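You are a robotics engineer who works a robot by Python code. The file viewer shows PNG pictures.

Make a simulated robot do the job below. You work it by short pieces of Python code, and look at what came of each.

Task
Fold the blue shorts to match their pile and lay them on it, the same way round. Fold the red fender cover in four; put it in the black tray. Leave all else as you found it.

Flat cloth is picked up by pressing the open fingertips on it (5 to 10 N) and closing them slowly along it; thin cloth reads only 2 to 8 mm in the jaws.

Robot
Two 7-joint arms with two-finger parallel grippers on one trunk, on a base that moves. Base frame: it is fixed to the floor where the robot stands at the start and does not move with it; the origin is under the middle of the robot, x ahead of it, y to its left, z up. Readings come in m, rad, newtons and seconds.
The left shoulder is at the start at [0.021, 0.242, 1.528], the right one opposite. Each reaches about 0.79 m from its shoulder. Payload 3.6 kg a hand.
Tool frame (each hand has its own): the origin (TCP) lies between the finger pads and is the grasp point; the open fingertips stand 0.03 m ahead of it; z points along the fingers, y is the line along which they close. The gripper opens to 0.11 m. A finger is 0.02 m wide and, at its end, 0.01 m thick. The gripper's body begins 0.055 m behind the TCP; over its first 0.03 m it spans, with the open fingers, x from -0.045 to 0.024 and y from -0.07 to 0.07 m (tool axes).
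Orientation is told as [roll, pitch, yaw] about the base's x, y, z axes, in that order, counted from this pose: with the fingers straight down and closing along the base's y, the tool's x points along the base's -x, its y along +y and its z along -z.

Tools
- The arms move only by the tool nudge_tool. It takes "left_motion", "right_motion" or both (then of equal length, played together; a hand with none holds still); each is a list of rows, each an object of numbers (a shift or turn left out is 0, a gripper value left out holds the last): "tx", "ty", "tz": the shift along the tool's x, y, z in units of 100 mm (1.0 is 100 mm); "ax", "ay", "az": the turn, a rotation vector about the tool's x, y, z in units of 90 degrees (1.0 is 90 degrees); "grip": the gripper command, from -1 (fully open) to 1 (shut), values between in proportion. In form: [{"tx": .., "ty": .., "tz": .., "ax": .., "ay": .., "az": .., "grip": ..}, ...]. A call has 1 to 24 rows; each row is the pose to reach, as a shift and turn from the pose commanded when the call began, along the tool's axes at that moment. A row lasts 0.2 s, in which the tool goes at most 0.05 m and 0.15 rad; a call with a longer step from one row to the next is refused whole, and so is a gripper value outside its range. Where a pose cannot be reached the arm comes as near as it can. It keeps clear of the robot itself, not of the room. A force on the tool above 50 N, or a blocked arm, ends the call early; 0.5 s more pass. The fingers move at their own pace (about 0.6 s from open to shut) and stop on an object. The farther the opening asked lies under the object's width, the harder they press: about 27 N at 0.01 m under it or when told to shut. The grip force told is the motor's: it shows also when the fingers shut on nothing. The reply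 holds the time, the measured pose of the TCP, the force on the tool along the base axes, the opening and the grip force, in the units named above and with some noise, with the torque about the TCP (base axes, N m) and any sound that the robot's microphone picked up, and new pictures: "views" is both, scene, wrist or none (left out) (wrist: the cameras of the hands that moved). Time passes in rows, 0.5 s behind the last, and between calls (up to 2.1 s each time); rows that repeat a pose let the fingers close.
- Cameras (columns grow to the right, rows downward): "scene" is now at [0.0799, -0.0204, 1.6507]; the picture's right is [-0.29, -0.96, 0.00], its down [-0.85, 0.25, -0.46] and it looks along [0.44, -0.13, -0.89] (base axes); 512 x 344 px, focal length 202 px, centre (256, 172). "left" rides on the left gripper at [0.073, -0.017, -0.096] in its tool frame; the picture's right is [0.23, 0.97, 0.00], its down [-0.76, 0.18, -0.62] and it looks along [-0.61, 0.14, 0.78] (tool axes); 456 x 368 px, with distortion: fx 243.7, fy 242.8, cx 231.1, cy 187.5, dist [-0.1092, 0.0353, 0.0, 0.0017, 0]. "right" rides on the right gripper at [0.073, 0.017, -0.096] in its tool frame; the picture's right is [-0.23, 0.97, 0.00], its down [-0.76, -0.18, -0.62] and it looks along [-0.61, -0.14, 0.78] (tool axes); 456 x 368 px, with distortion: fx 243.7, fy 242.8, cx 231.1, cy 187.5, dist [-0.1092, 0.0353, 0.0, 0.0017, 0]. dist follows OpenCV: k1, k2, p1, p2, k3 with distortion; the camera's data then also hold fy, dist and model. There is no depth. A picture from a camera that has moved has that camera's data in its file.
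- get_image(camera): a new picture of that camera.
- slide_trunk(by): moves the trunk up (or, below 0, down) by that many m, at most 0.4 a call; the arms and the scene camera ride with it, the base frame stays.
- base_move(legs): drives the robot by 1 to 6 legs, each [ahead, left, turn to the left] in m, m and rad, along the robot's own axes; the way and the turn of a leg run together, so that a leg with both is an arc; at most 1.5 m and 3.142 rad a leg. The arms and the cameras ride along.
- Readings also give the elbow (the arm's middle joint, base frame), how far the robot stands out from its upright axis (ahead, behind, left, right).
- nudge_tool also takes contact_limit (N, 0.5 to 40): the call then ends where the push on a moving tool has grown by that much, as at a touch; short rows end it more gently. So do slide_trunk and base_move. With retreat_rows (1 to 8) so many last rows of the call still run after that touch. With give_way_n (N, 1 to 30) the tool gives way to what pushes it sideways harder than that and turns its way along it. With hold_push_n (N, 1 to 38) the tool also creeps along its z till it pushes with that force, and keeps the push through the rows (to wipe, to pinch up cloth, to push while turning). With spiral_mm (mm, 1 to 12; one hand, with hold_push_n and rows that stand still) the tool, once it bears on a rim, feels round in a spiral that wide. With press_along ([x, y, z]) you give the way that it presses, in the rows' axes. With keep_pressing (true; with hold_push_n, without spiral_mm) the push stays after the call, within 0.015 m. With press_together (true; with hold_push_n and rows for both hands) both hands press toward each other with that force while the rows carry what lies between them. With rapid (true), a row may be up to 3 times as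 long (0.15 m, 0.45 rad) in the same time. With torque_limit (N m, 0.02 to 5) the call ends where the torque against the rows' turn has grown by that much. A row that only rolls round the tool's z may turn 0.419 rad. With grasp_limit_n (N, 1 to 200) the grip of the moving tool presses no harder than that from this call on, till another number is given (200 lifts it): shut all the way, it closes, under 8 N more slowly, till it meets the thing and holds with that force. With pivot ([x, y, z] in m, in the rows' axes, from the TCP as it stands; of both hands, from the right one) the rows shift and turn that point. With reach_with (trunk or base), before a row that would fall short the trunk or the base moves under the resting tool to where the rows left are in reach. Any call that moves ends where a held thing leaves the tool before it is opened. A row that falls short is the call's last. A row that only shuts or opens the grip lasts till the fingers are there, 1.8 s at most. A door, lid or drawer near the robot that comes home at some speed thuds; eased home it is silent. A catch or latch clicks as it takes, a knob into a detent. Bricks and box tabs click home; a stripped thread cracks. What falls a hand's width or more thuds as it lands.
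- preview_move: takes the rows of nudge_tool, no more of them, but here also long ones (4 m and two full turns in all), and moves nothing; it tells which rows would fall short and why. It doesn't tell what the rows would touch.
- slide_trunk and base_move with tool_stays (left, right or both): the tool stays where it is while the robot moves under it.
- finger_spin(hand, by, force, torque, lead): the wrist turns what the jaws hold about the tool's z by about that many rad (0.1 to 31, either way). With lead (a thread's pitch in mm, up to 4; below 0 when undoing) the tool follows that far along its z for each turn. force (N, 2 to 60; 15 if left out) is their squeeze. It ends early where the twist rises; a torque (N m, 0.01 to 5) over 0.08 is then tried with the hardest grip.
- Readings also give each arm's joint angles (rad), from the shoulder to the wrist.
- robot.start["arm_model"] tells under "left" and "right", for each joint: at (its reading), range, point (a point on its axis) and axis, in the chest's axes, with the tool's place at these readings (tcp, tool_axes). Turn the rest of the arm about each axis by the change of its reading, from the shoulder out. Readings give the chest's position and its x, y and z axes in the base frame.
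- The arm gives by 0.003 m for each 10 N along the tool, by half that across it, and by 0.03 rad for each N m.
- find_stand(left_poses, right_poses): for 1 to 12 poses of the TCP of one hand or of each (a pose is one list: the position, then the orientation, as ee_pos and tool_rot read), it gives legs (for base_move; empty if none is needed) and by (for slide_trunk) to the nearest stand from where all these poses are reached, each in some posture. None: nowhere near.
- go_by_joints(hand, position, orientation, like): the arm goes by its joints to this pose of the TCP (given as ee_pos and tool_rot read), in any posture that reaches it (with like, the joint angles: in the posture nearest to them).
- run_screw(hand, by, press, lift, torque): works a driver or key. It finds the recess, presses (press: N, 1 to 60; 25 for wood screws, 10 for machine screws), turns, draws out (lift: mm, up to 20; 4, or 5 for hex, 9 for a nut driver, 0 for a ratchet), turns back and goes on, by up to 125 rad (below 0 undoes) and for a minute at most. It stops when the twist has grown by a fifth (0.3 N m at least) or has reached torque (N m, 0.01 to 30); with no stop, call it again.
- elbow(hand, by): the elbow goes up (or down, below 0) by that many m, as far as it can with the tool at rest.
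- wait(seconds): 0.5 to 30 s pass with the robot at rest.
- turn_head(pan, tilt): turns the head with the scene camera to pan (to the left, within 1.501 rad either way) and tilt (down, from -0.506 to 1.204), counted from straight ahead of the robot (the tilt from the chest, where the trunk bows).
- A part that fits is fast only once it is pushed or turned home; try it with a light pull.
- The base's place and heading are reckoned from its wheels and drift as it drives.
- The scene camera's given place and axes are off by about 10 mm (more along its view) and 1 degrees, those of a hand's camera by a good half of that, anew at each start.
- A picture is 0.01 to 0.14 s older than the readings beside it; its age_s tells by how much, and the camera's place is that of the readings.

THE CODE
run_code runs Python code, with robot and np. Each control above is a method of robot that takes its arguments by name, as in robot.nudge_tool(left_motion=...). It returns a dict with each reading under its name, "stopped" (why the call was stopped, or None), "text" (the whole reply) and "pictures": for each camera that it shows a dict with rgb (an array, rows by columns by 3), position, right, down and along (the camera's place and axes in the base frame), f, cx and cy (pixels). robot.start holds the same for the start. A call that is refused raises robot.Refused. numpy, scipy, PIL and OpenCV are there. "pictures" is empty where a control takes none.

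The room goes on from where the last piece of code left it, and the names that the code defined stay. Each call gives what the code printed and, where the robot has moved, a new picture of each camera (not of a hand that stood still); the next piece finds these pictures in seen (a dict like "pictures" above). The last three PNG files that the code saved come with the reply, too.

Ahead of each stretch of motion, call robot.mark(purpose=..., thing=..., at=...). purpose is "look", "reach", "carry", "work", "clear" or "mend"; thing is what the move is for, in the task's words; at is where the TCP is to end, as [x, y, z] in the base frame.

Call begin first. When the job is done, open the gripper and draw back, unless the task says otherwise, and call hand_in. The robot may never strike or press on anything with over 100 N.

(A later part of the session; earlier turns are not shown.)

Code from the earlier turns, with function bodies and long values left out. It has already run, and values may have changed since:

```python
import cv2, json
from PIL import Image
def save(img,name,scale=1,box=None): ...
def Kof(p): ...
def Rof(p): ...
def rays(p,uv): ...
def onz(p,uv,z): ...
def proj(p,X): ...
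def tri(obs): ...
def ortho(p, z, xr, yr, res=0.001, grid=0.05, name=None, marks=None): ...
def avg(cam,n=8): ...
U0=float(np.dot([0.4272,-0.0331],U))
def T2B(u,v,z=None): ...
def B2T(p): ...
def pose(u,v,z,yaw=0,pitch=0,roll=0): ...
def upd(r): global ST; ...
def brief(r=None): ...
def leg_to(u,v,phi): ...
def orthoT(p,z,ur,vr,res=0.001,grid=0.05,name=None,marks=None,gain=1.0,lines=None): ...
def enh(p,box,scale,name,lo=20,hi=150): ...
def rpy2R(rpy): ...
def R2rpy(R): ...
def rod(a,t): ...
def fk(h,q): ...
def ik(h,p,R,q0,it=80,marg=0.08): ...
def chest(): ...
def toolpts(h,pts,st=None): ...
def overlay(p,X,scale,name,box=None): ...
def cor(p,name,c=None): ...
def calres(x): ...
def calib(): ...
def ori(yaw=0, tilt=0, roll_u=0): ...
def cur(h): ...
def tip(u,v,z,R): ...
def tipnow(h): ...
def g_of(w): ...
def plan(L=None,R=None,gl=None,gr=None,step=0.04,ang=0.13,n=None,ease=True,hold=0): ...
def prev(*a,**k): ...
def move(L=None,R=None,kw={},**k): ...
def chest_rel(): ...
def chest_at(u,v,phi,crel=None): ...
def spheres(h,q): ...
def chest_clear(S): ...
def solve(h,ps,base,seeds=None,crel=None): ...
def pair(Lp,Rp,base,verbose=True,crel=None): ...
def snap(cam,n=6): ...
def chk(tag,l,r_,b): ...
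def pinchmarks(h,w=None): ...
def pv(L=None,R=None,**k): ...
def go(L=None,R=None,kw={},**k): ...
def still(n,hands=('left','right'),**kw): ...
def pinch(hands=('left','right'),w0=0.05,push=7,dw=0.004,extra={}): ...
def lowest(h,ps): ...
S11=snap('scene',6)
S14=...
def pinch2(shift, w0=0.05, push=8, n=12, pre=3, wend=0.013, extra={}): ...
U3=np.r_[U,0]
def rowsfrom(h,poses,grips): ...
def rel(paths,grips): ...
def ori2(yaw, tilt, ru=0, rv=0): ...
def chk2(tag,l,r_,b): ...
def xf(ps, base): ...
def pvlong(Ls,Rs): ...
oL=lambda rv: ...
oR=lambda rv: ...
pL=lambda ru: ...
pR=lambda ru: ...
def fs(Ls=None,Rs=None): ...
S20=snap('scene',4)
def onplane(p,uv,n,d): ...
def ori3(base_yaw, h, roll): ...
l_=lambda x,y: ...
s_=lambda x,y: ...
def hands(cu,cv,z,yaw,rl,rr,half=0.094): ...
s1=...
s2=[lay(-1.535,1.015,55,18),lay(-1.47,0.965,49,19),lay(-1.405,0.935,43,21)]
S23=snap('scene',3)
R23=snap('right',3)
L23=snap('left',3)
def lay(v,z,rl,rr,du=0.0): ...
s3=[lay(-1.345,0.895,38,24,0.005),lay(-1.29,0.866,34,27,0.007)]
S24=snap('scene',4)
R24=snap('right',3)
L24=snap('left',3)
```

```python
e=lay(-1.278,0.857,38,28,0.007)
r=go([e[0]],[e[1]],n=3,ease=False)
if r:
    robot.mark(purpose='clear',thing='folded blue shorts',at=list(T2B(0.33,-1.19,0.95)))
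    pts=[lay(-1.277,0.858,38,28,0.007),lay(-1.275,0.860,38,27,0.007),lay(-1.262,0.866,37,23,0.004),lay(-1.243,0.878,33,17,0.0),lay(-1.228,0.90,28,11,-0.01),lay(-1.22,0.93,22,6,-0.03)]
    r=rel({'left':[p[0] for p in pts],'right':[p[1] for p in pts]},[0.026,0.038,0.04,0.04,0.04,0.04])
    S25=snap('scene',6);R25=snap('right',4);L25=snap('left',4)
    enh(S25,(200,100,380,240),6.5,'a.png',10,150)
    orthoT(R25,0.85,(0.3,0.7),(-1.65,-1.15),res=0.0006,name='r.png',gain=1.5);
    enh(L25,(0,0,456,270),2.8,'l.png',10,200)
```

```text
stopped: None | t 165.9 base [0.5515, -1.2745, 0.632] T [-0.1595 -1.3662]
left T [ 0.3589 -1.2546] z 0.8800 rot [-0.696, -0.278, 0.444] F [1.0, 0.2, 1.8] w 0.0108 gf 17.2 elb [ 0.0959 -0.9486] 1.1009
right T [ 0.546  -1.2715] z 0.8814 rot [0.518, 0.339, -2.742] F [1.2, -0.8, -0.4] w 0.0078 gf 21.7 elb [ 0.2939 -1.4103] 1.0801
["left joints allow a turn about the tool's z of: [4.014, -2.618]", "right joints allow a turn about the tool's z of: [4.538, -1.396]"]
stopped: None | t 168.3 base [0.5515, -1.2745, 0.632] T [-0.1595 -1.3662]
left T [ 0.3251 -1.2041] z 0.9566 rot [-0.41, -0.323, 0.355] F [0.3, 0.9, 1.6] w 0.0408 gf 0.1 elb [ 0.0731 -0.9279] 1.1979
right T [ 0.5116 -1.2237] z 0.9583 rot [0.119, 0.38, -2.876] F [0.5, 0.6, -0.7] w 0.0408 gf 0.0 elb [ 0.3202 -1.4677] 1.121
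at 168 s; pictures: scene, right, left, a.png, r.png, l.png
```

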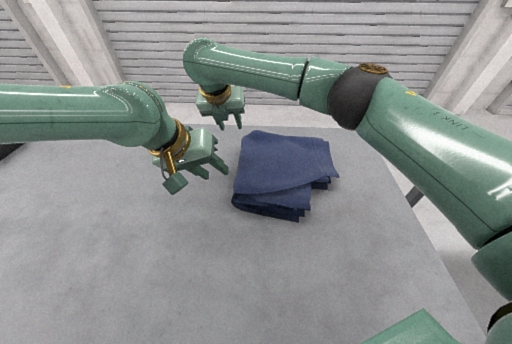

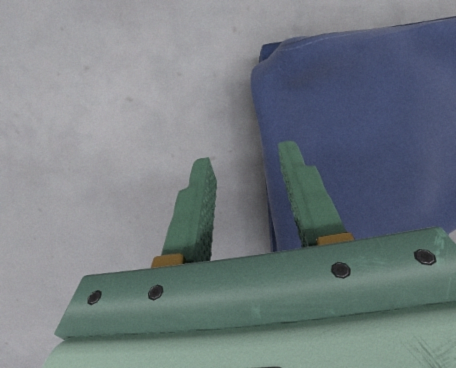

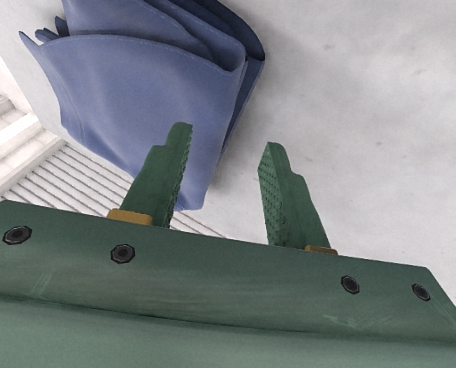

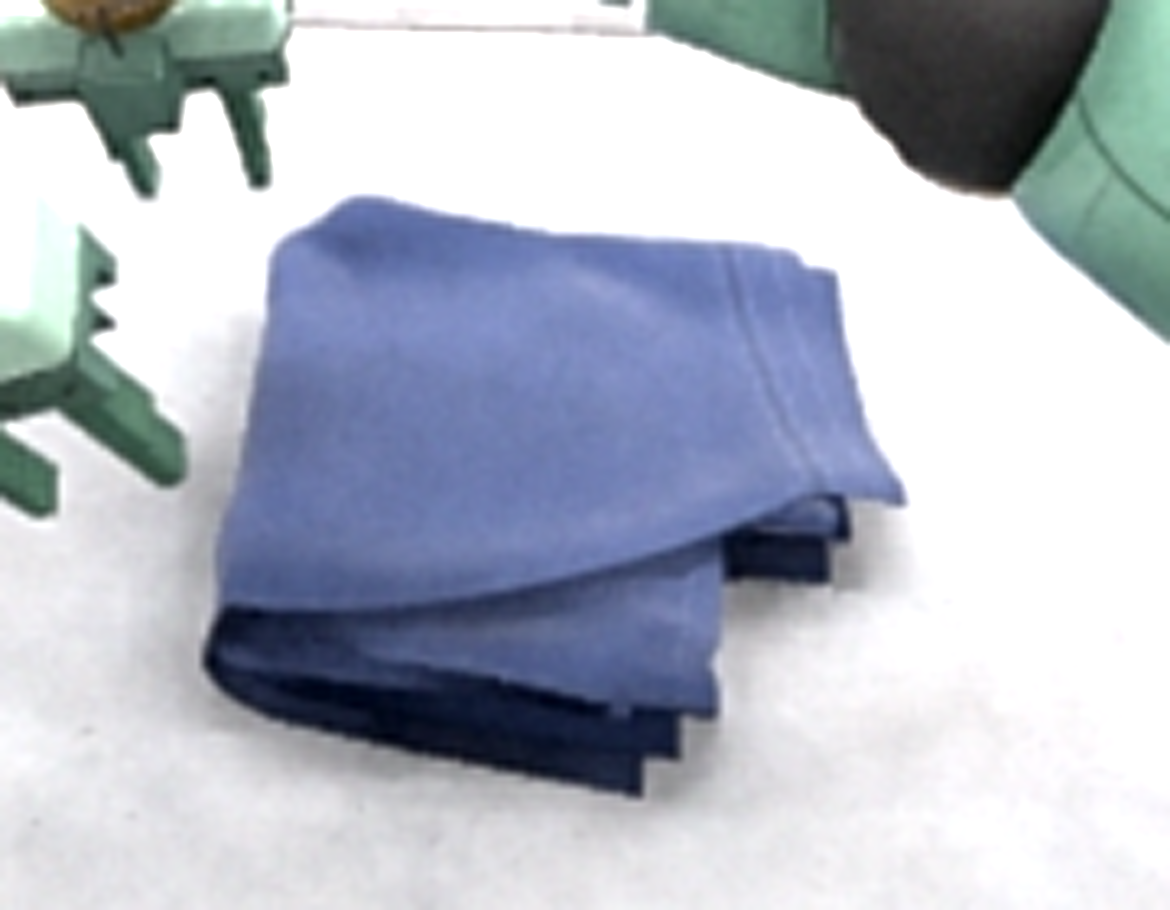

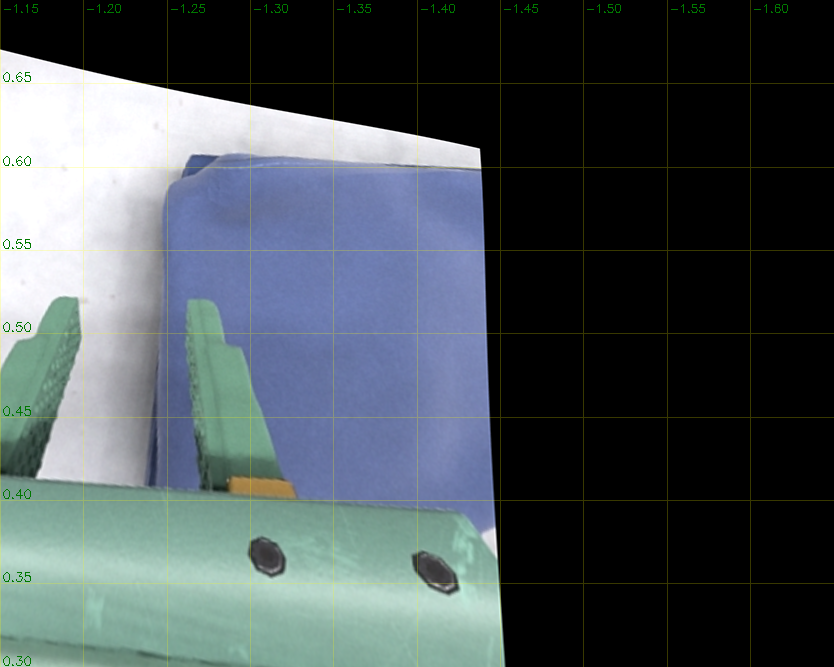

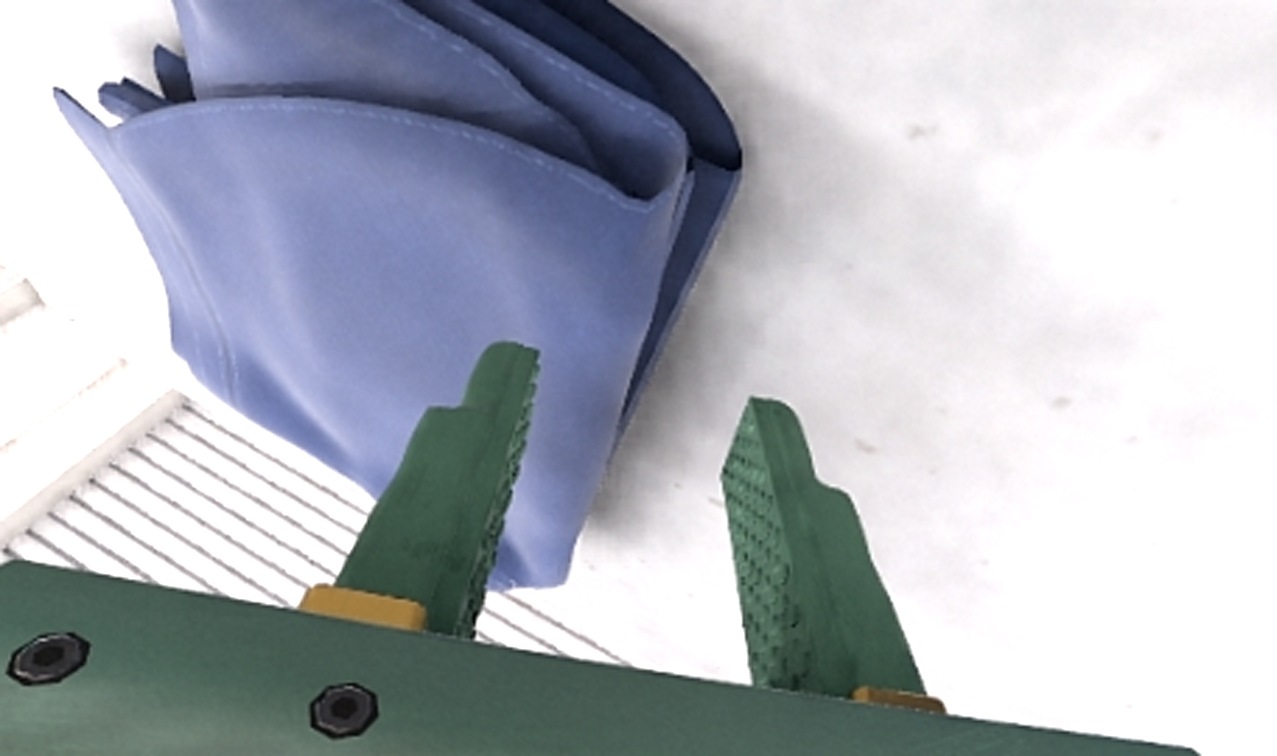

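```python
enh(S20,(10,135,175,270),7.5,'a.png',0,220)
enh(S14,(55,105,200,210),8.5,'b.png',0,220)
enh(S11,(110,75,220,185),9,'c.png',0,220)
```

```text
at 168 s; pictures: a.png, b.png, c.png
```

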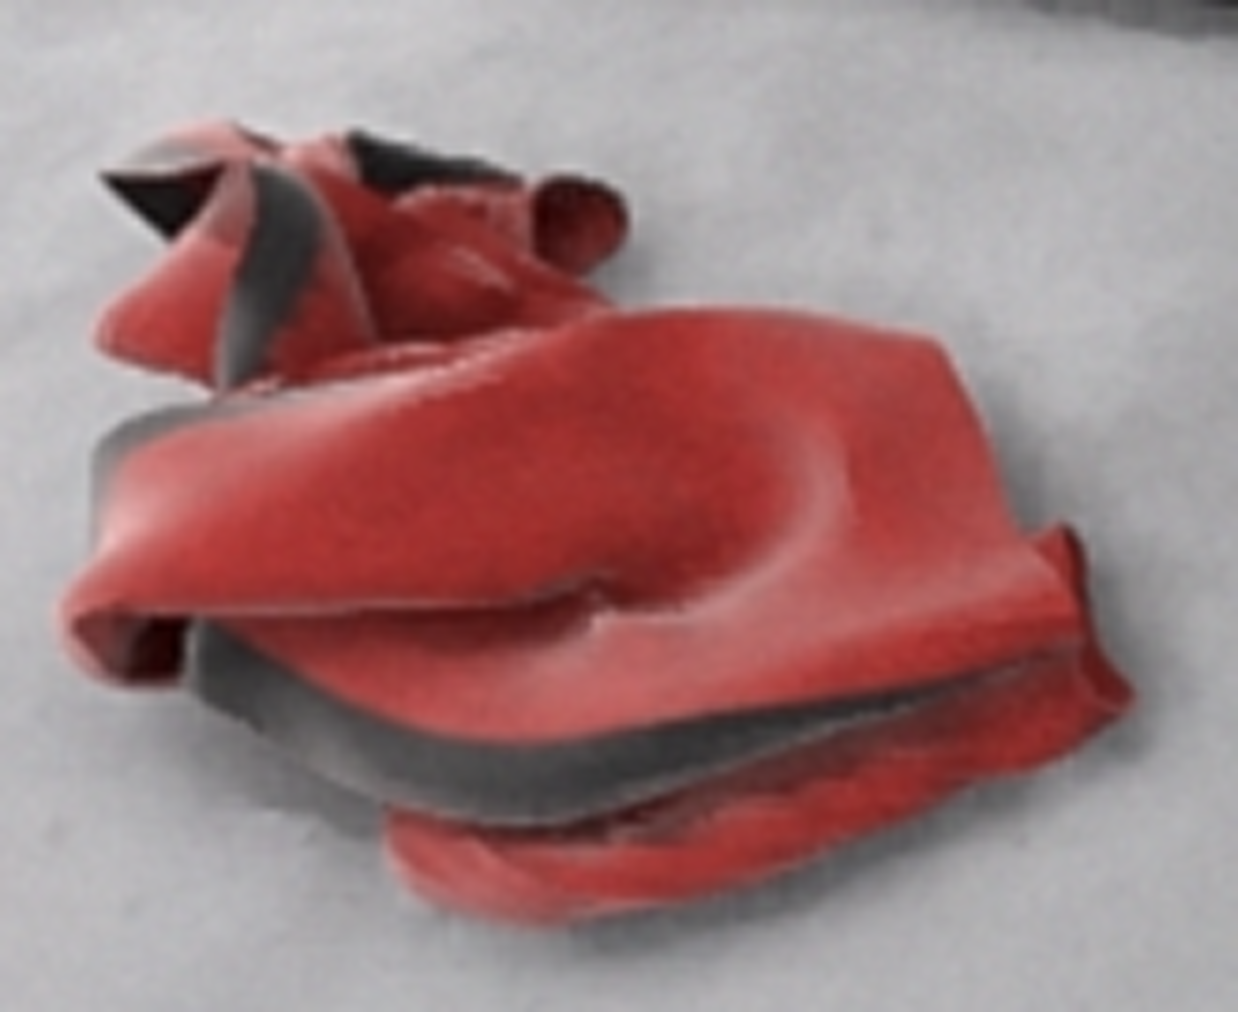

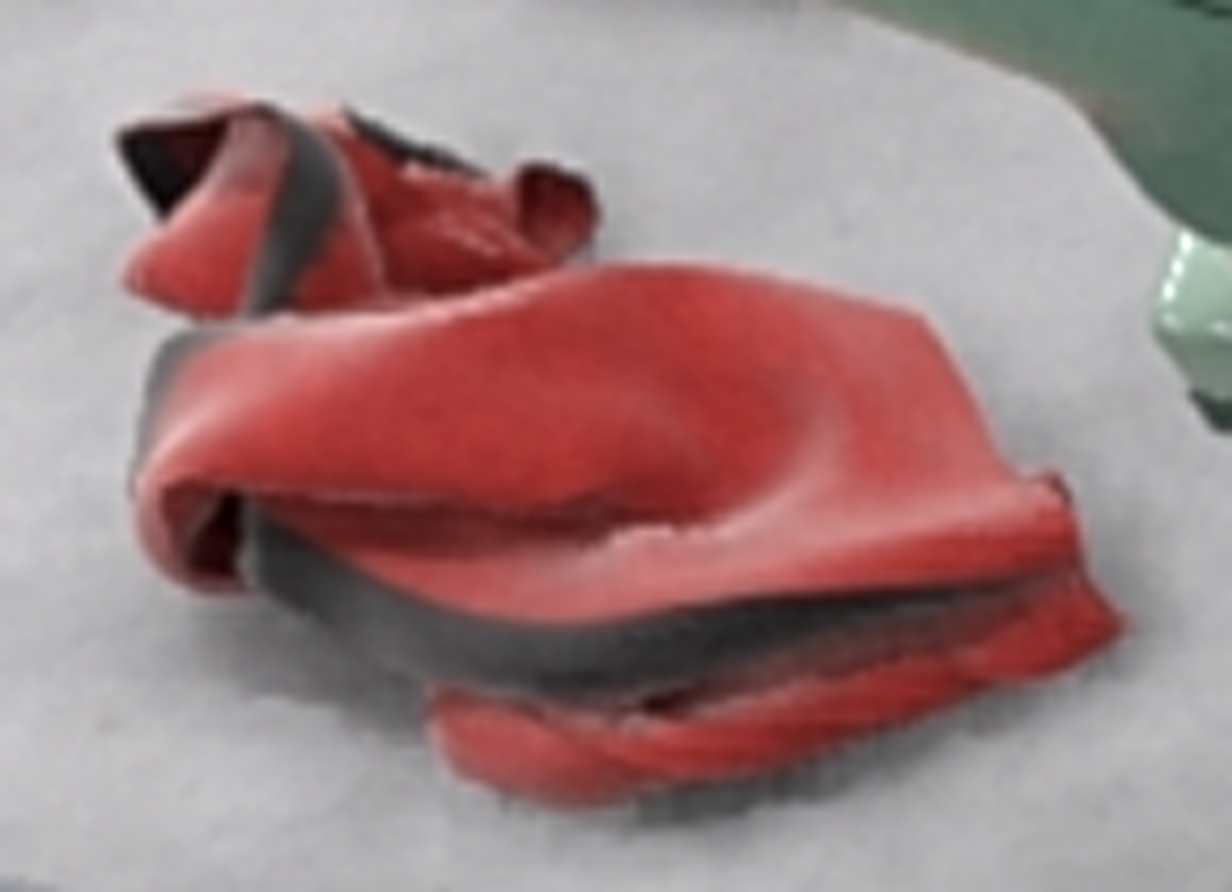

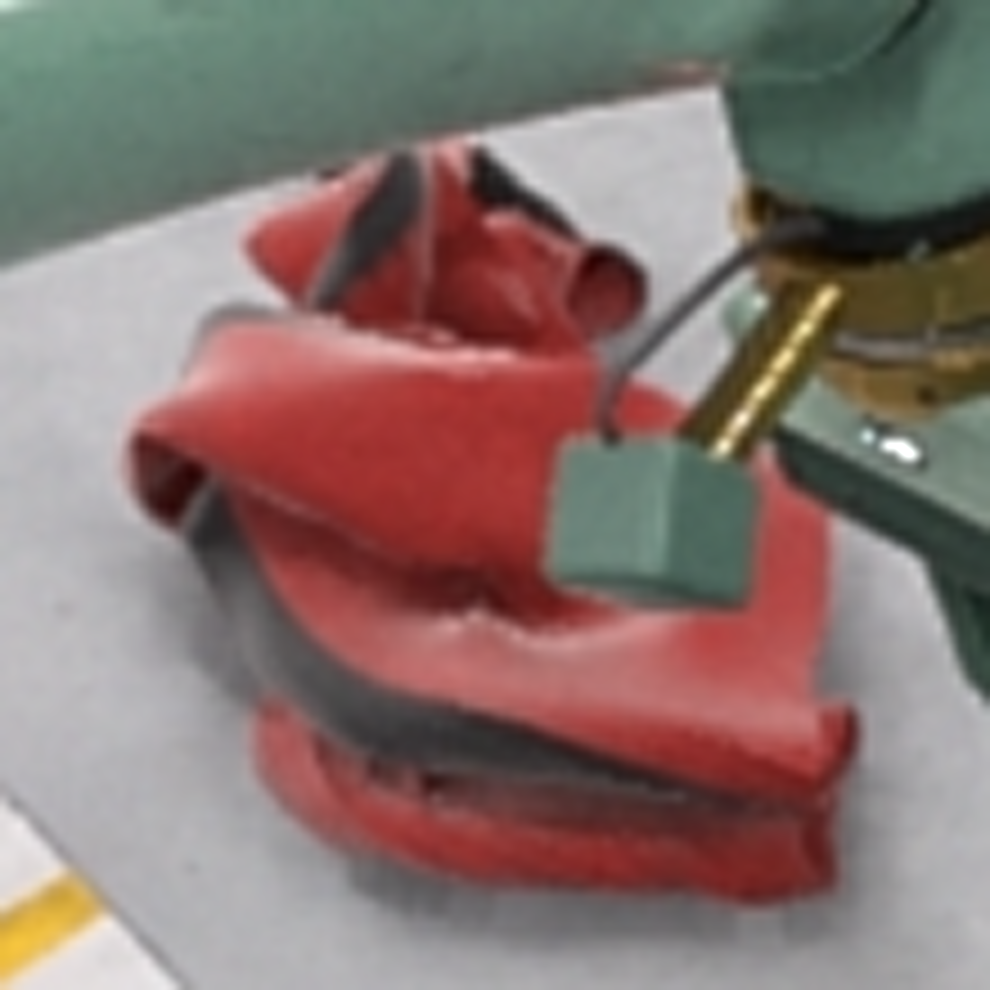

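```python
robot.mark(purpose='reach',thing='red fender cover',at=list(T2B(0.17,-0.41,0.86)))
BR=(-0.22,-0.24,0)
Lg=xf(tip(0.20,0.07,1.0,ori(-20,0)),BR); Rg=xf(tip(0.20,-0.53,1.0,ori(25,0)),BR)
print(B2T(Lg[0]),B2T(Rg[0]))
tr=tipnow('right')
Rm=tip(0.42,-1.33,0.99,ori(110,-8))
Lm=tip(0.22,-1.07,0.98,ori(-2,10,-10))
r=go([Lm,Lg],[Rm,Rg],gl=0.06,gr=0.06)
if r:
    r=upd(robot.base_move(legs=[leg_to(BR[0],BR[1],0)])); brief(r)
    r=upd(robot.turn_head(pan=0.0,tilt=0.85))
    S26=snap('scene',10);R26=snap('right',4);L26=snap('left',4)
    enh(S26,(130,130,390,290),5.5,'a.png',0,220)
    orthoT(S26,0.82,(-0.05,0.45),(-0.6,0.15),res=0.0006,name='b.png');
```

```text
[ 0.1048 -0.916 ] [ 0.3407 -1.4677]
stopped: None | t 173.3 base [0.5515, -1.2745, 0.632] T [-0.1595 -1.3662]
left T [ 0.1057 -0.9143] z 1.0306 rot [0.002, 0.007, 0.283] F [0.0, 0.0, -0.6] w 0.0597 gf 0.1 elb [-0.1641 -0.8122] 1.2211
right T [ 0.3402 -1.4677] z 1.0296 rot [0.004, -0.002, 1.068] F [-0.1, -0.1, 0.2] w 0.0597 gf 0.0 elb [ 0.2531 -1.7446] 1.2129
["left joints allow a turn about the tool's z of: [4.712, -2.094]", "right joints allow a turn about the tool's z of: [2.094, -4.712]"]
stopped: None | t 179.2 base [0.2632, -0.2432, 0.22] T [-0.2072 -0.2964]
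left T [0.2202 0.013 ] z 1.0305 rot [0.0, 0.007, -0.133] F [-0.1, 0.1, -0.3] w 0.0597 gf 0.1 elb [0.0138 0.2152] 1.221
right T [ 0.2106 -0.5873] z 1.0298 rot [0.004, -0.002, 0.651] F [-0.2, -0.3, -0.1] w 0.0597 gf 0.1 elb [ 0.0193 -0.8056] 1.213
at 180 s; pictures: scene, right, left, a.png, b.png
```

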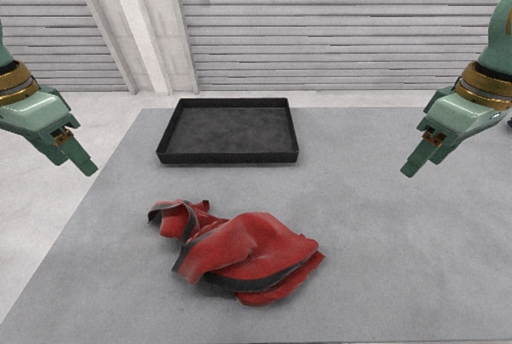

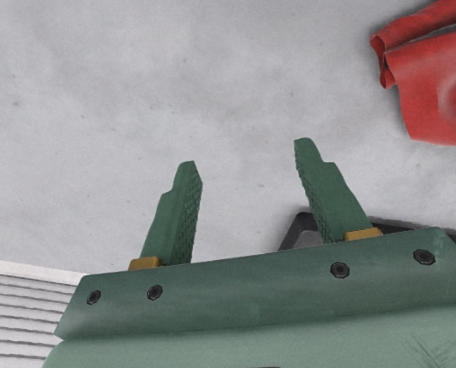

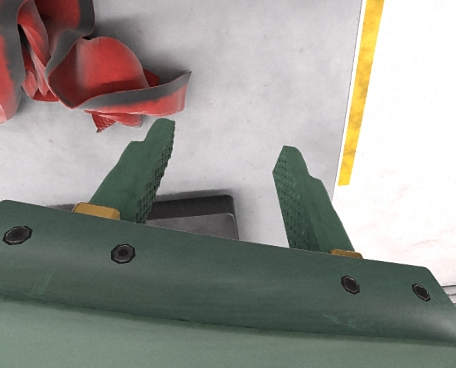

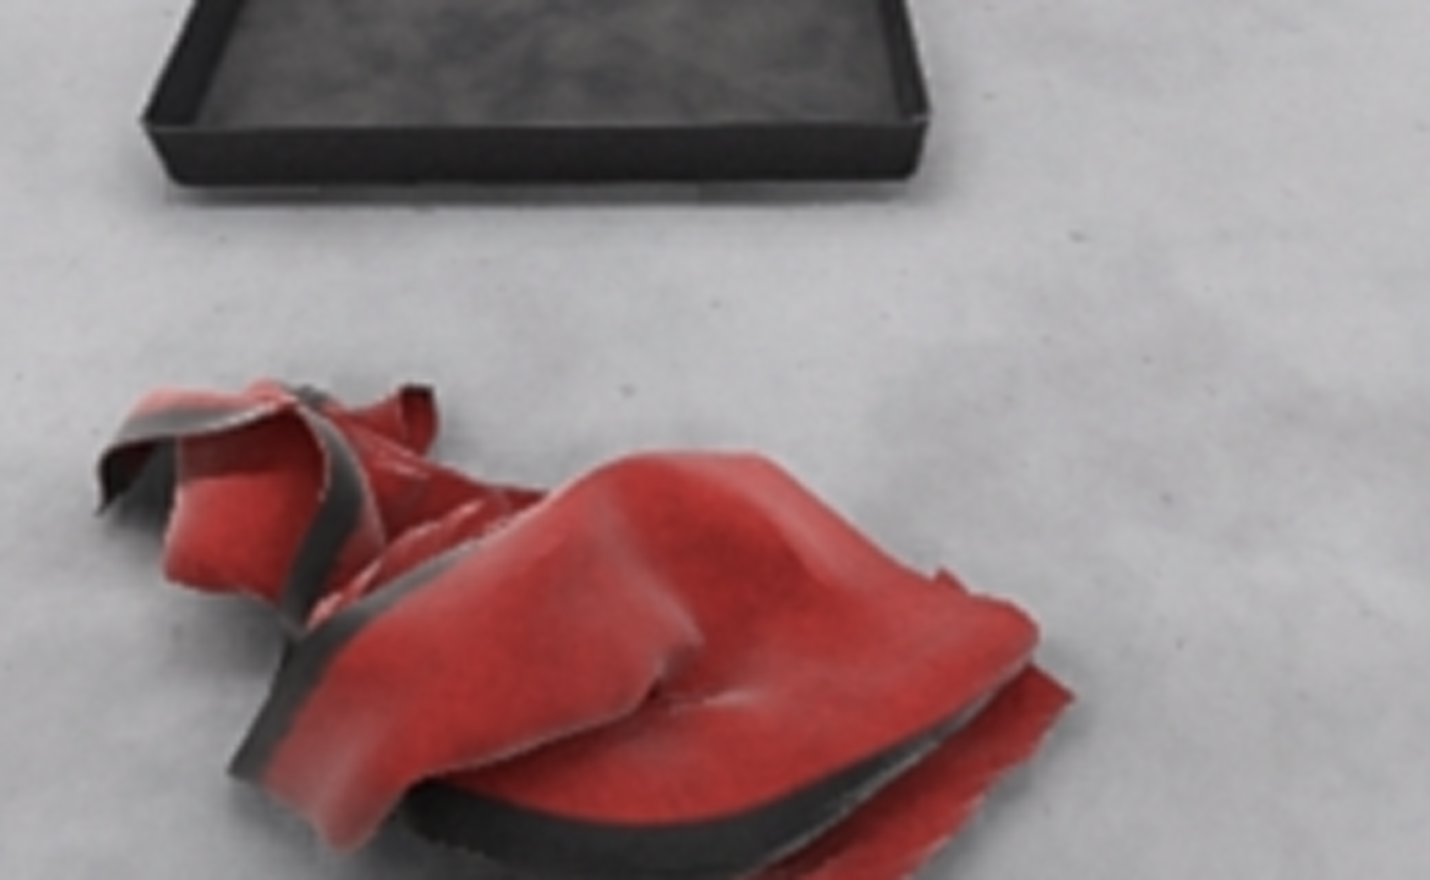

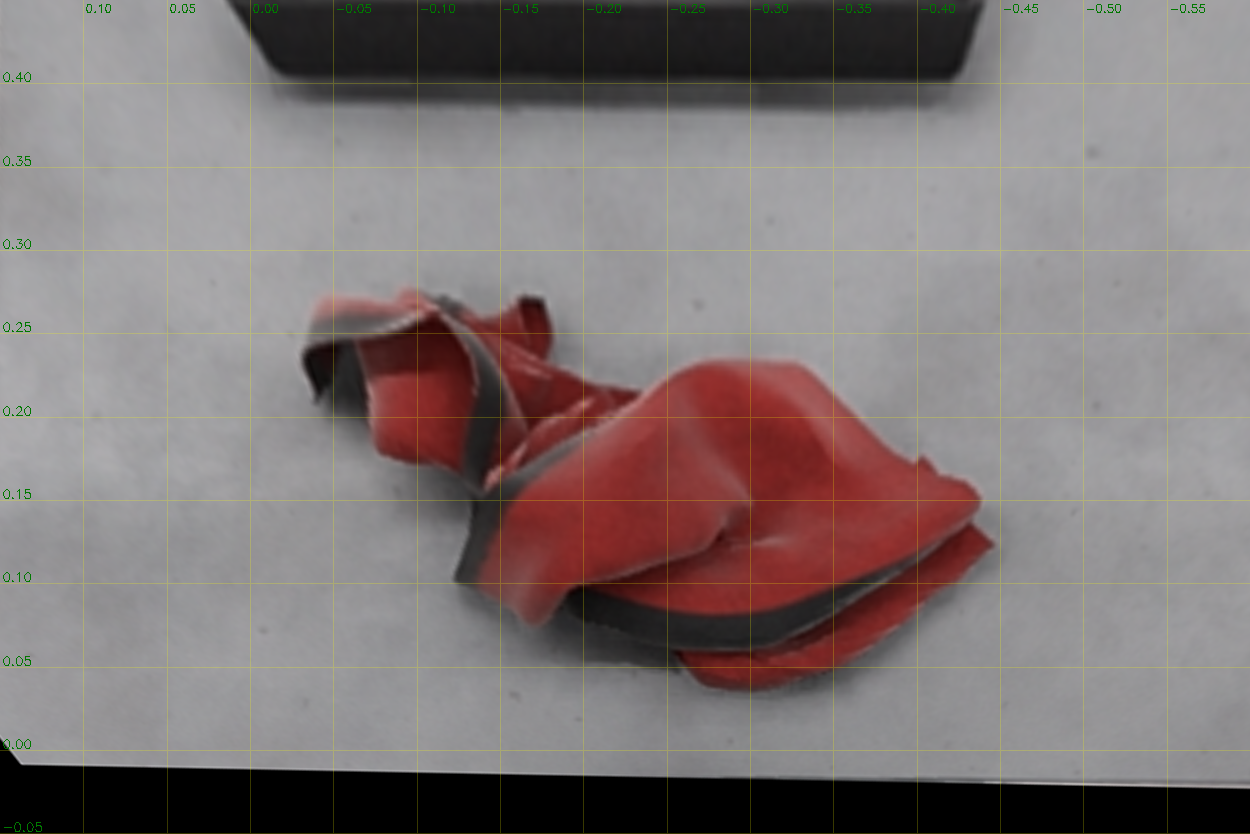

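```python
def enh2(p,box,scale,name,gam=0.75,rot=False):
    a=p.get('f32',p['rgb']).astype(np.float32)[box[1]:box[3],box[0]:box[2]]
    if rot: a=a[::-1,::-1]
    a=cv2.resize(np.ascontiguousarray(a),None,fx=scale,fy=scale,interpolation=cv2.INTER_CUBIC)
    Image.fromarray((np.clip(a/255,0,1)**gam*255).astype(np.uint8)).save(name)
L26=snap('left',10);R26=snap('right',10)
enh2(L26,(0,0,210,150),6.5,'l.png',rot=True)
enh2(R26,(350,0,456,160),6.5,'r.png',rot=True)
enh2(S26,(135,185,335,315),7,'a.png',0.65)
```

```text
at 180 s; pictures: l.png, r.png, a.png
```

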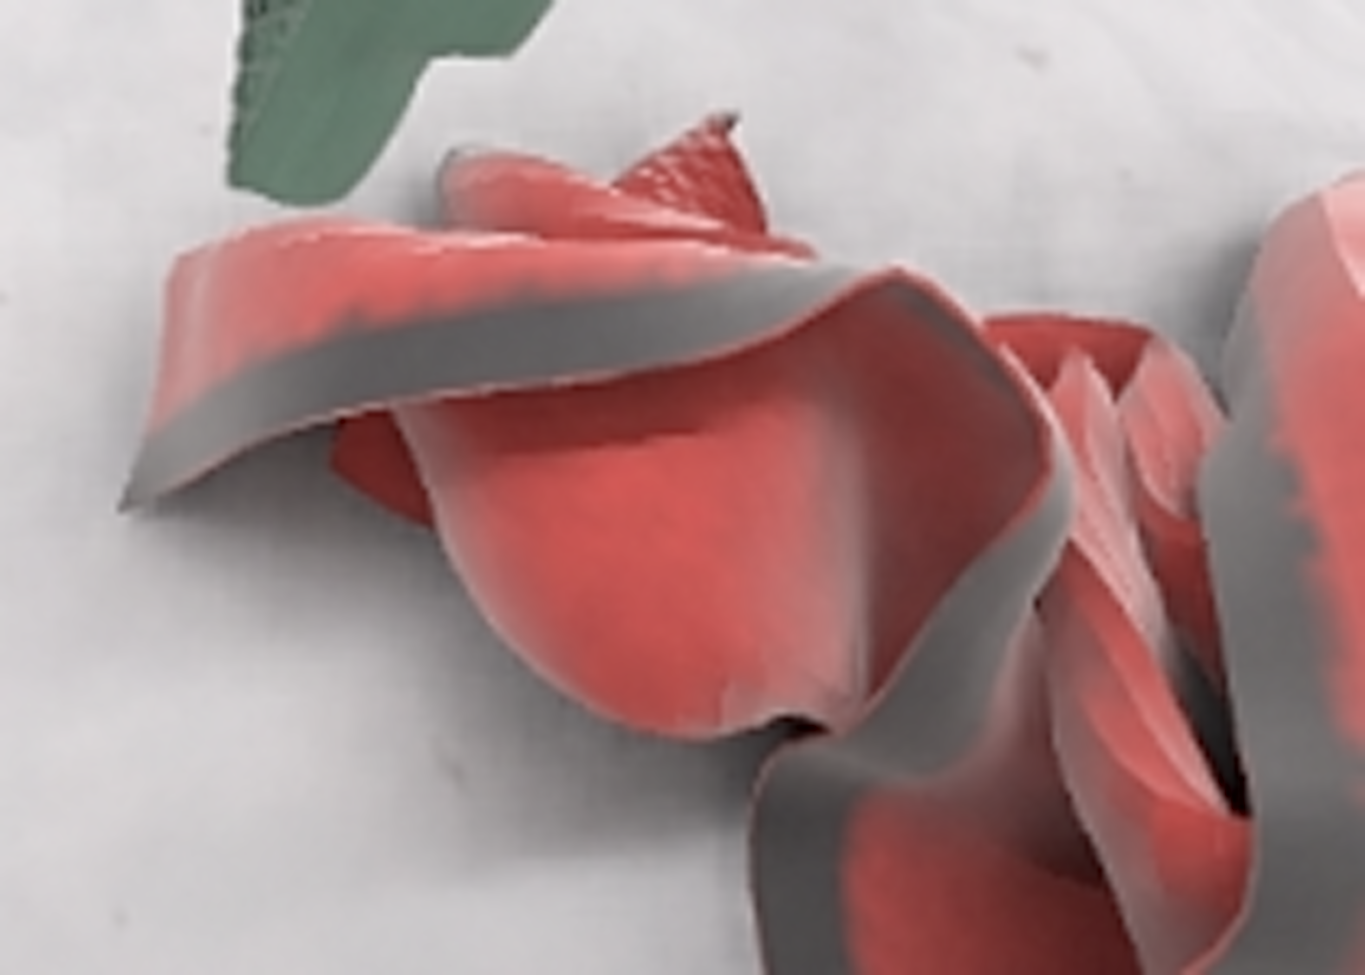

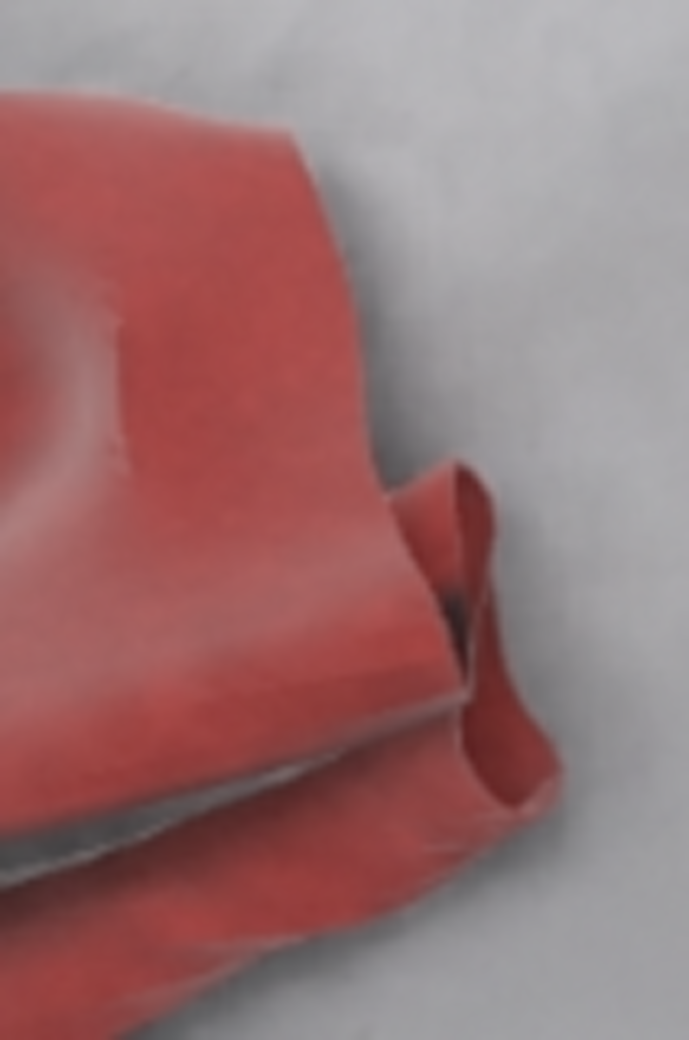

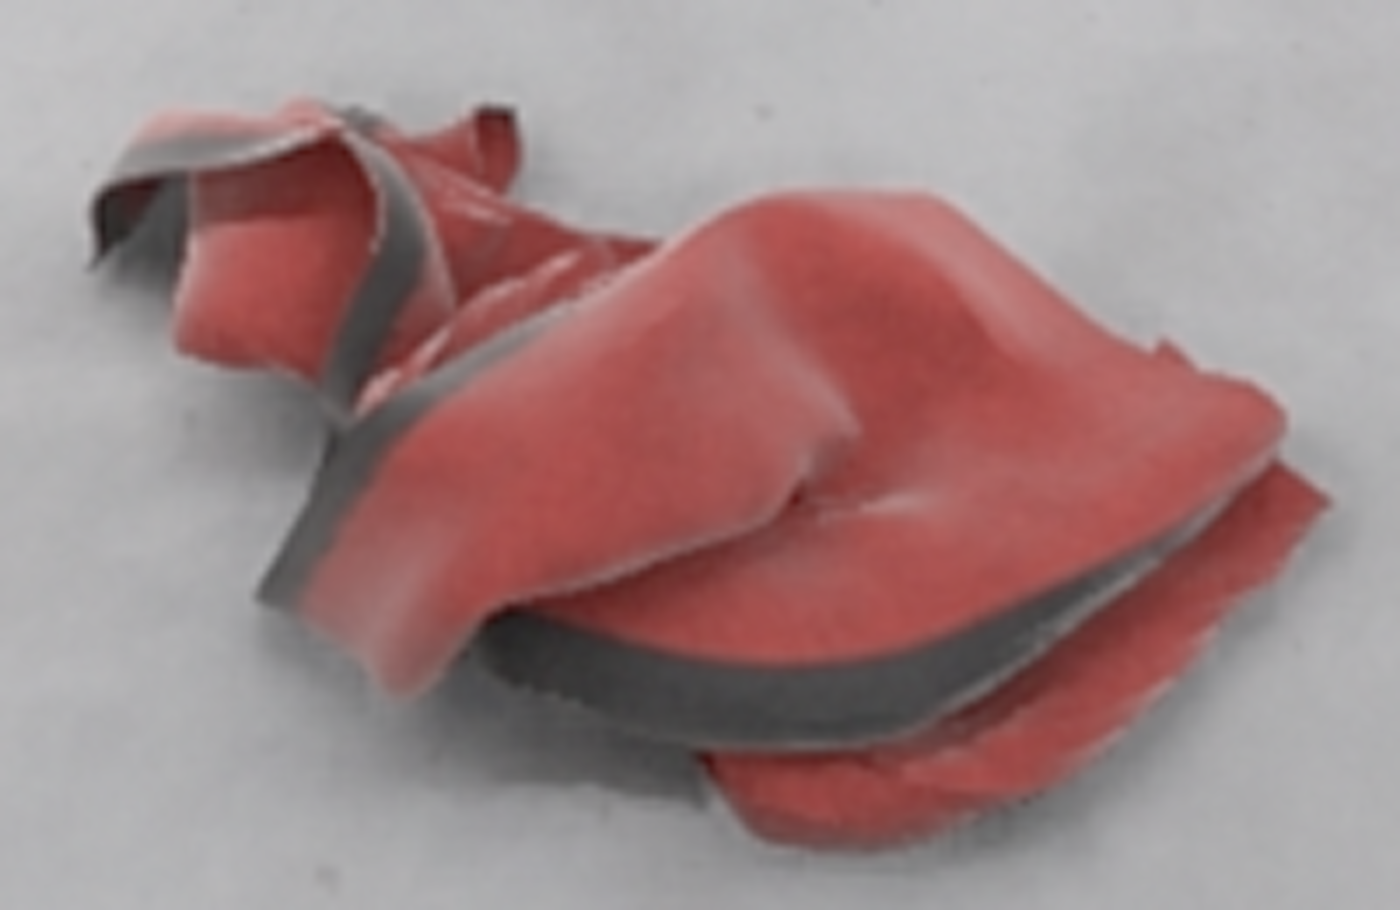

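```python
r=go([tip(0.24,0.0,0.95,ori(-55,0)),tip(0.25,-0.01,0.915,ori(-85,0))],[tip(0.30,-0.36,0.98,ori(80,0)),tip(0.31,-0.215,0.925,ori(115,0))],gl=0.05,gr=0.05)
L27=snap('left',8);R27=snap('right',8)
enh2(L27,(0,0,456,260),3.2,'l.png',rot=True);enh2(R27,(0,0,456,270),3.2,'r.png',rot=True)
```

```text
stopped: None | t 183.8 base [0.2632, -0.2432, 0.22] T [-0.2072 -0.2964]
left T [ 0.2501 -0.0103] z 0.9451 rot [-0.002, -0.003, -1.255] F [0.1, 0.1, -0.4] w 0.0498 gf 0.0 elb [0.0577 0.205 ] 1.1701
right T [ 0.3096 -0.2143] z 0.9550 rot [-0.002, 0.003, 2.234] F [-0.3, -0.1, 0.0] w 0.0498 gf 0.1 elb [ 0.1895 -0.4787] 1.143
["left joints allow a turn about the tool's z of: [3.142, -3.142]", "right joints allow a turn about the tool's z of: [3.665, -3.316]"]
at 184 s; pictures: scene, right, left, l.png, r.png
```

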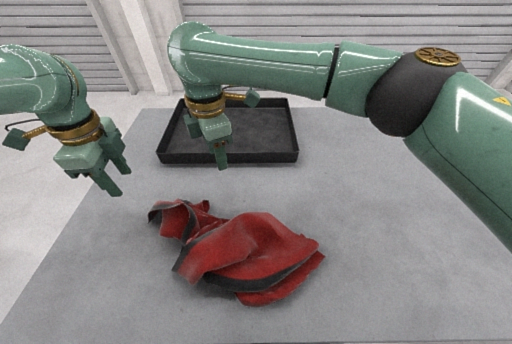

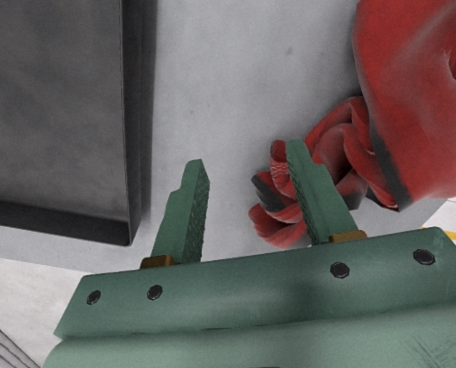

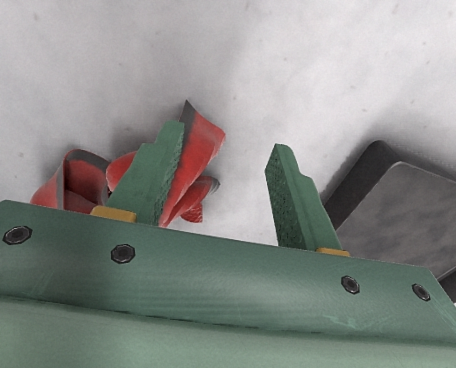

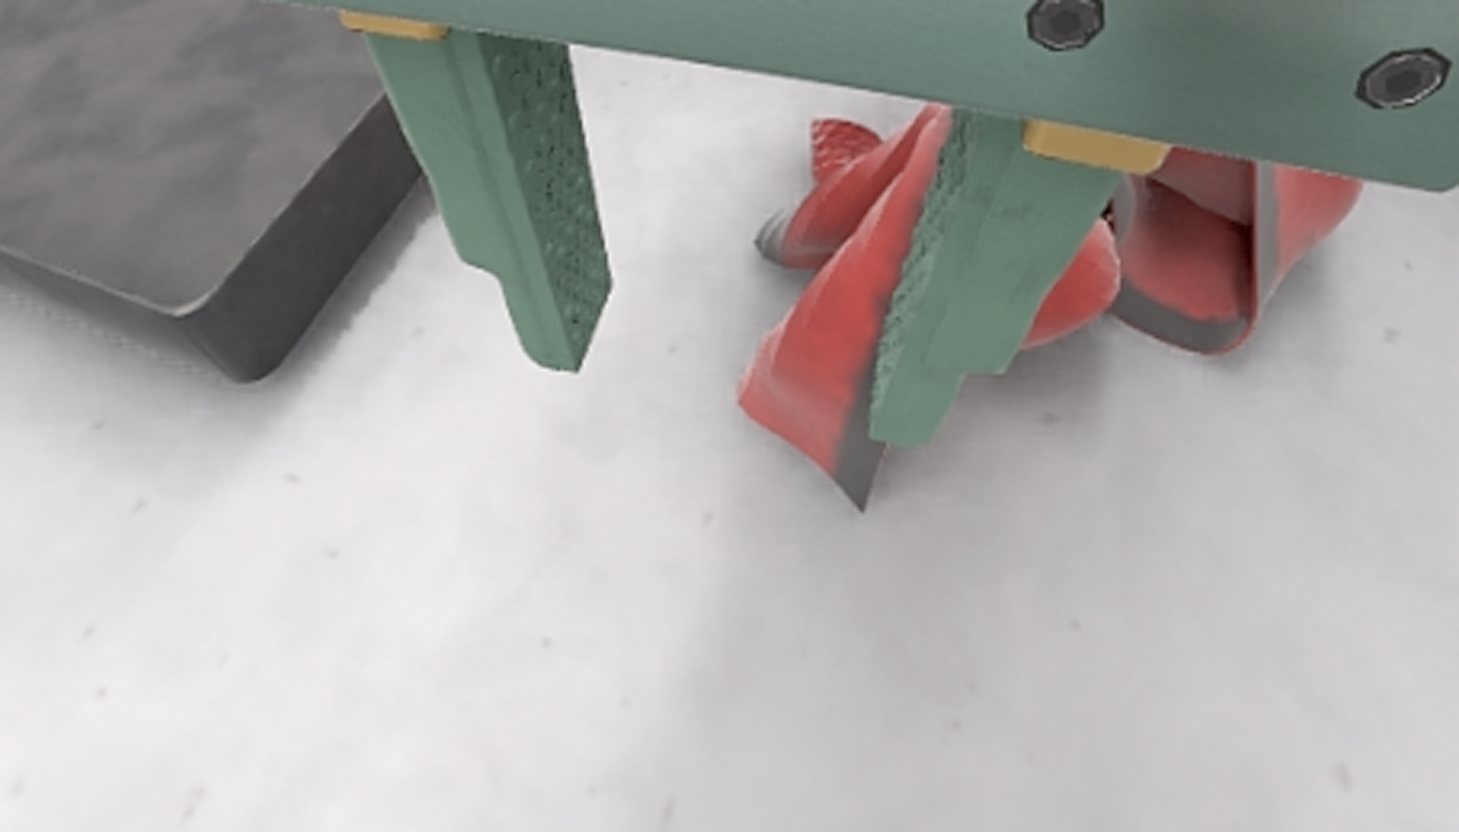

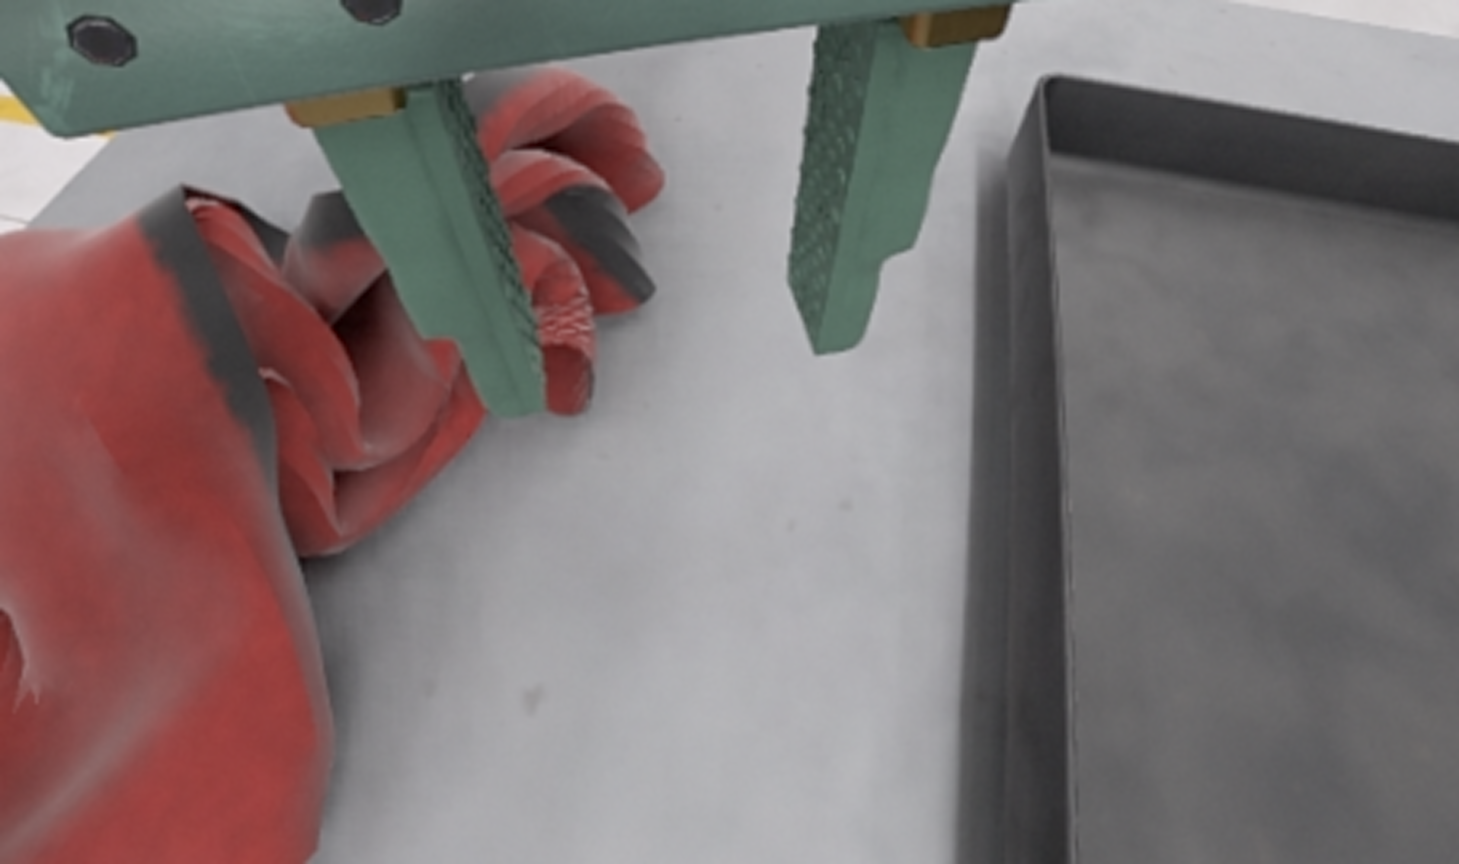

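```python
l27=lambda x,y:(456-x/3.2-.5,260-y/3.2-.5); s26=lambda x,y:(135+x/7-.5,185+y/7-.5); l26=lambda x,y:(210-x/6.5-.5,150-y/6.5-.5)
for nm,ob in dict(tip=[(L27,l27(862,512)),(S26,s26(88,270)),(L26,l26(121,513))],
                  short=[(L27,l27(738,405)),(L26,l26(175,260))],
                  stripe=[(L27,l27(833,478)),(L26,l26(152,428))],
                  arch=[(S26,s26(335,122)),(L26,l26(895,268))]).items():
    X,e=tri(ob); print(nm,B2T(X),round(X[2],4),e)
orthoT(L27,0.81,(0.12,0.36),(-0.2,0.05),res=0.0003,name='l.png');
```

```text
tip [ 0.2132 -0.0326] 0.8097 [array([0.1, 1.8]), array([0.1, 0.1]), array([ 1.3, -0.6])]
short [ 0.2593 -0.0547] 0.8086 [array([0.8, 1.7]), array([ 0.8, -1.2])]
stripe [ 0.2253 -0.0402] 0.8127 [array([1.2, 3.4]), array([ 1.8, -2. ])]
arch [ 0.2136 -0.1424] 0.8989 [array([-0.3,  0.9]), array([-0.1,  2.1])]
at 184 s; pictures: l.png
```

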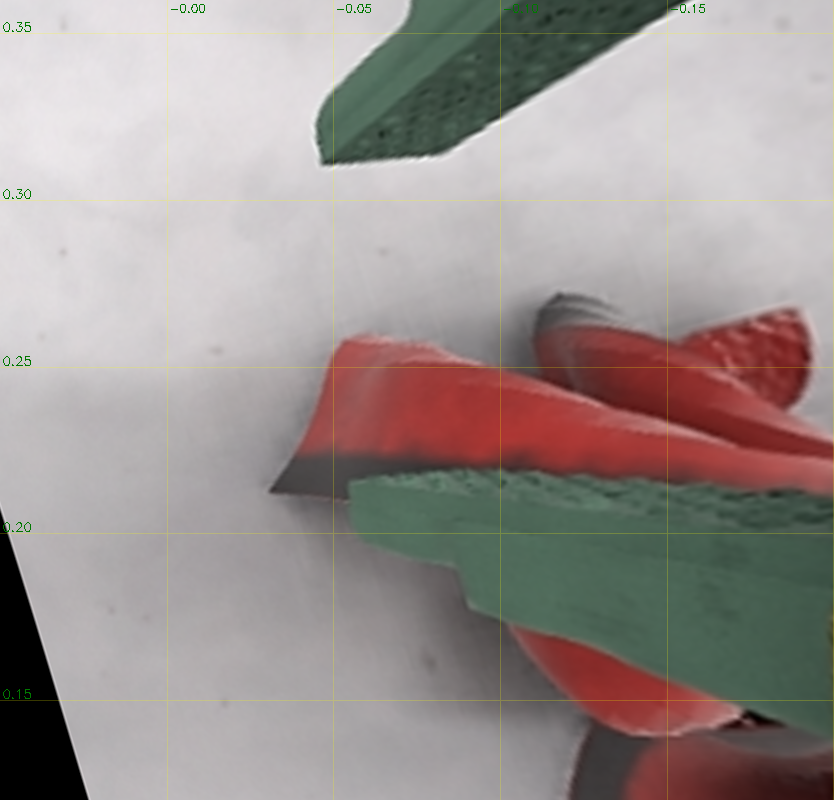

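```python
E=onplane(S26,[s26(*p) for p in[(88,270),(94,245),(93,212),(108,190),(150,178),(200,170),(260,158),(335,125)]],U3,0.211+U0); print(E)
X=np.array([T2B(*e) for e in E]); 
overlay(L26,X,6.5,'l.png',(0,0,210,150))
```

```text
[[ 0.211  -0.035   0.8143]
 [ 0.211  -0.0444  0.8324]
 [ 0.211  -0.0531  0.8548]
 [ 0.211  -0.0634  0.8687]
 [ 0.211  -0.0793  0.8757]
 [ 0.211  -0.0965  0.8801]
 [ 0.211  -0.1172  0.8867]
 [ 0.211  -0.1453  0.9048]]
at 184 s; pictures: l.png
```

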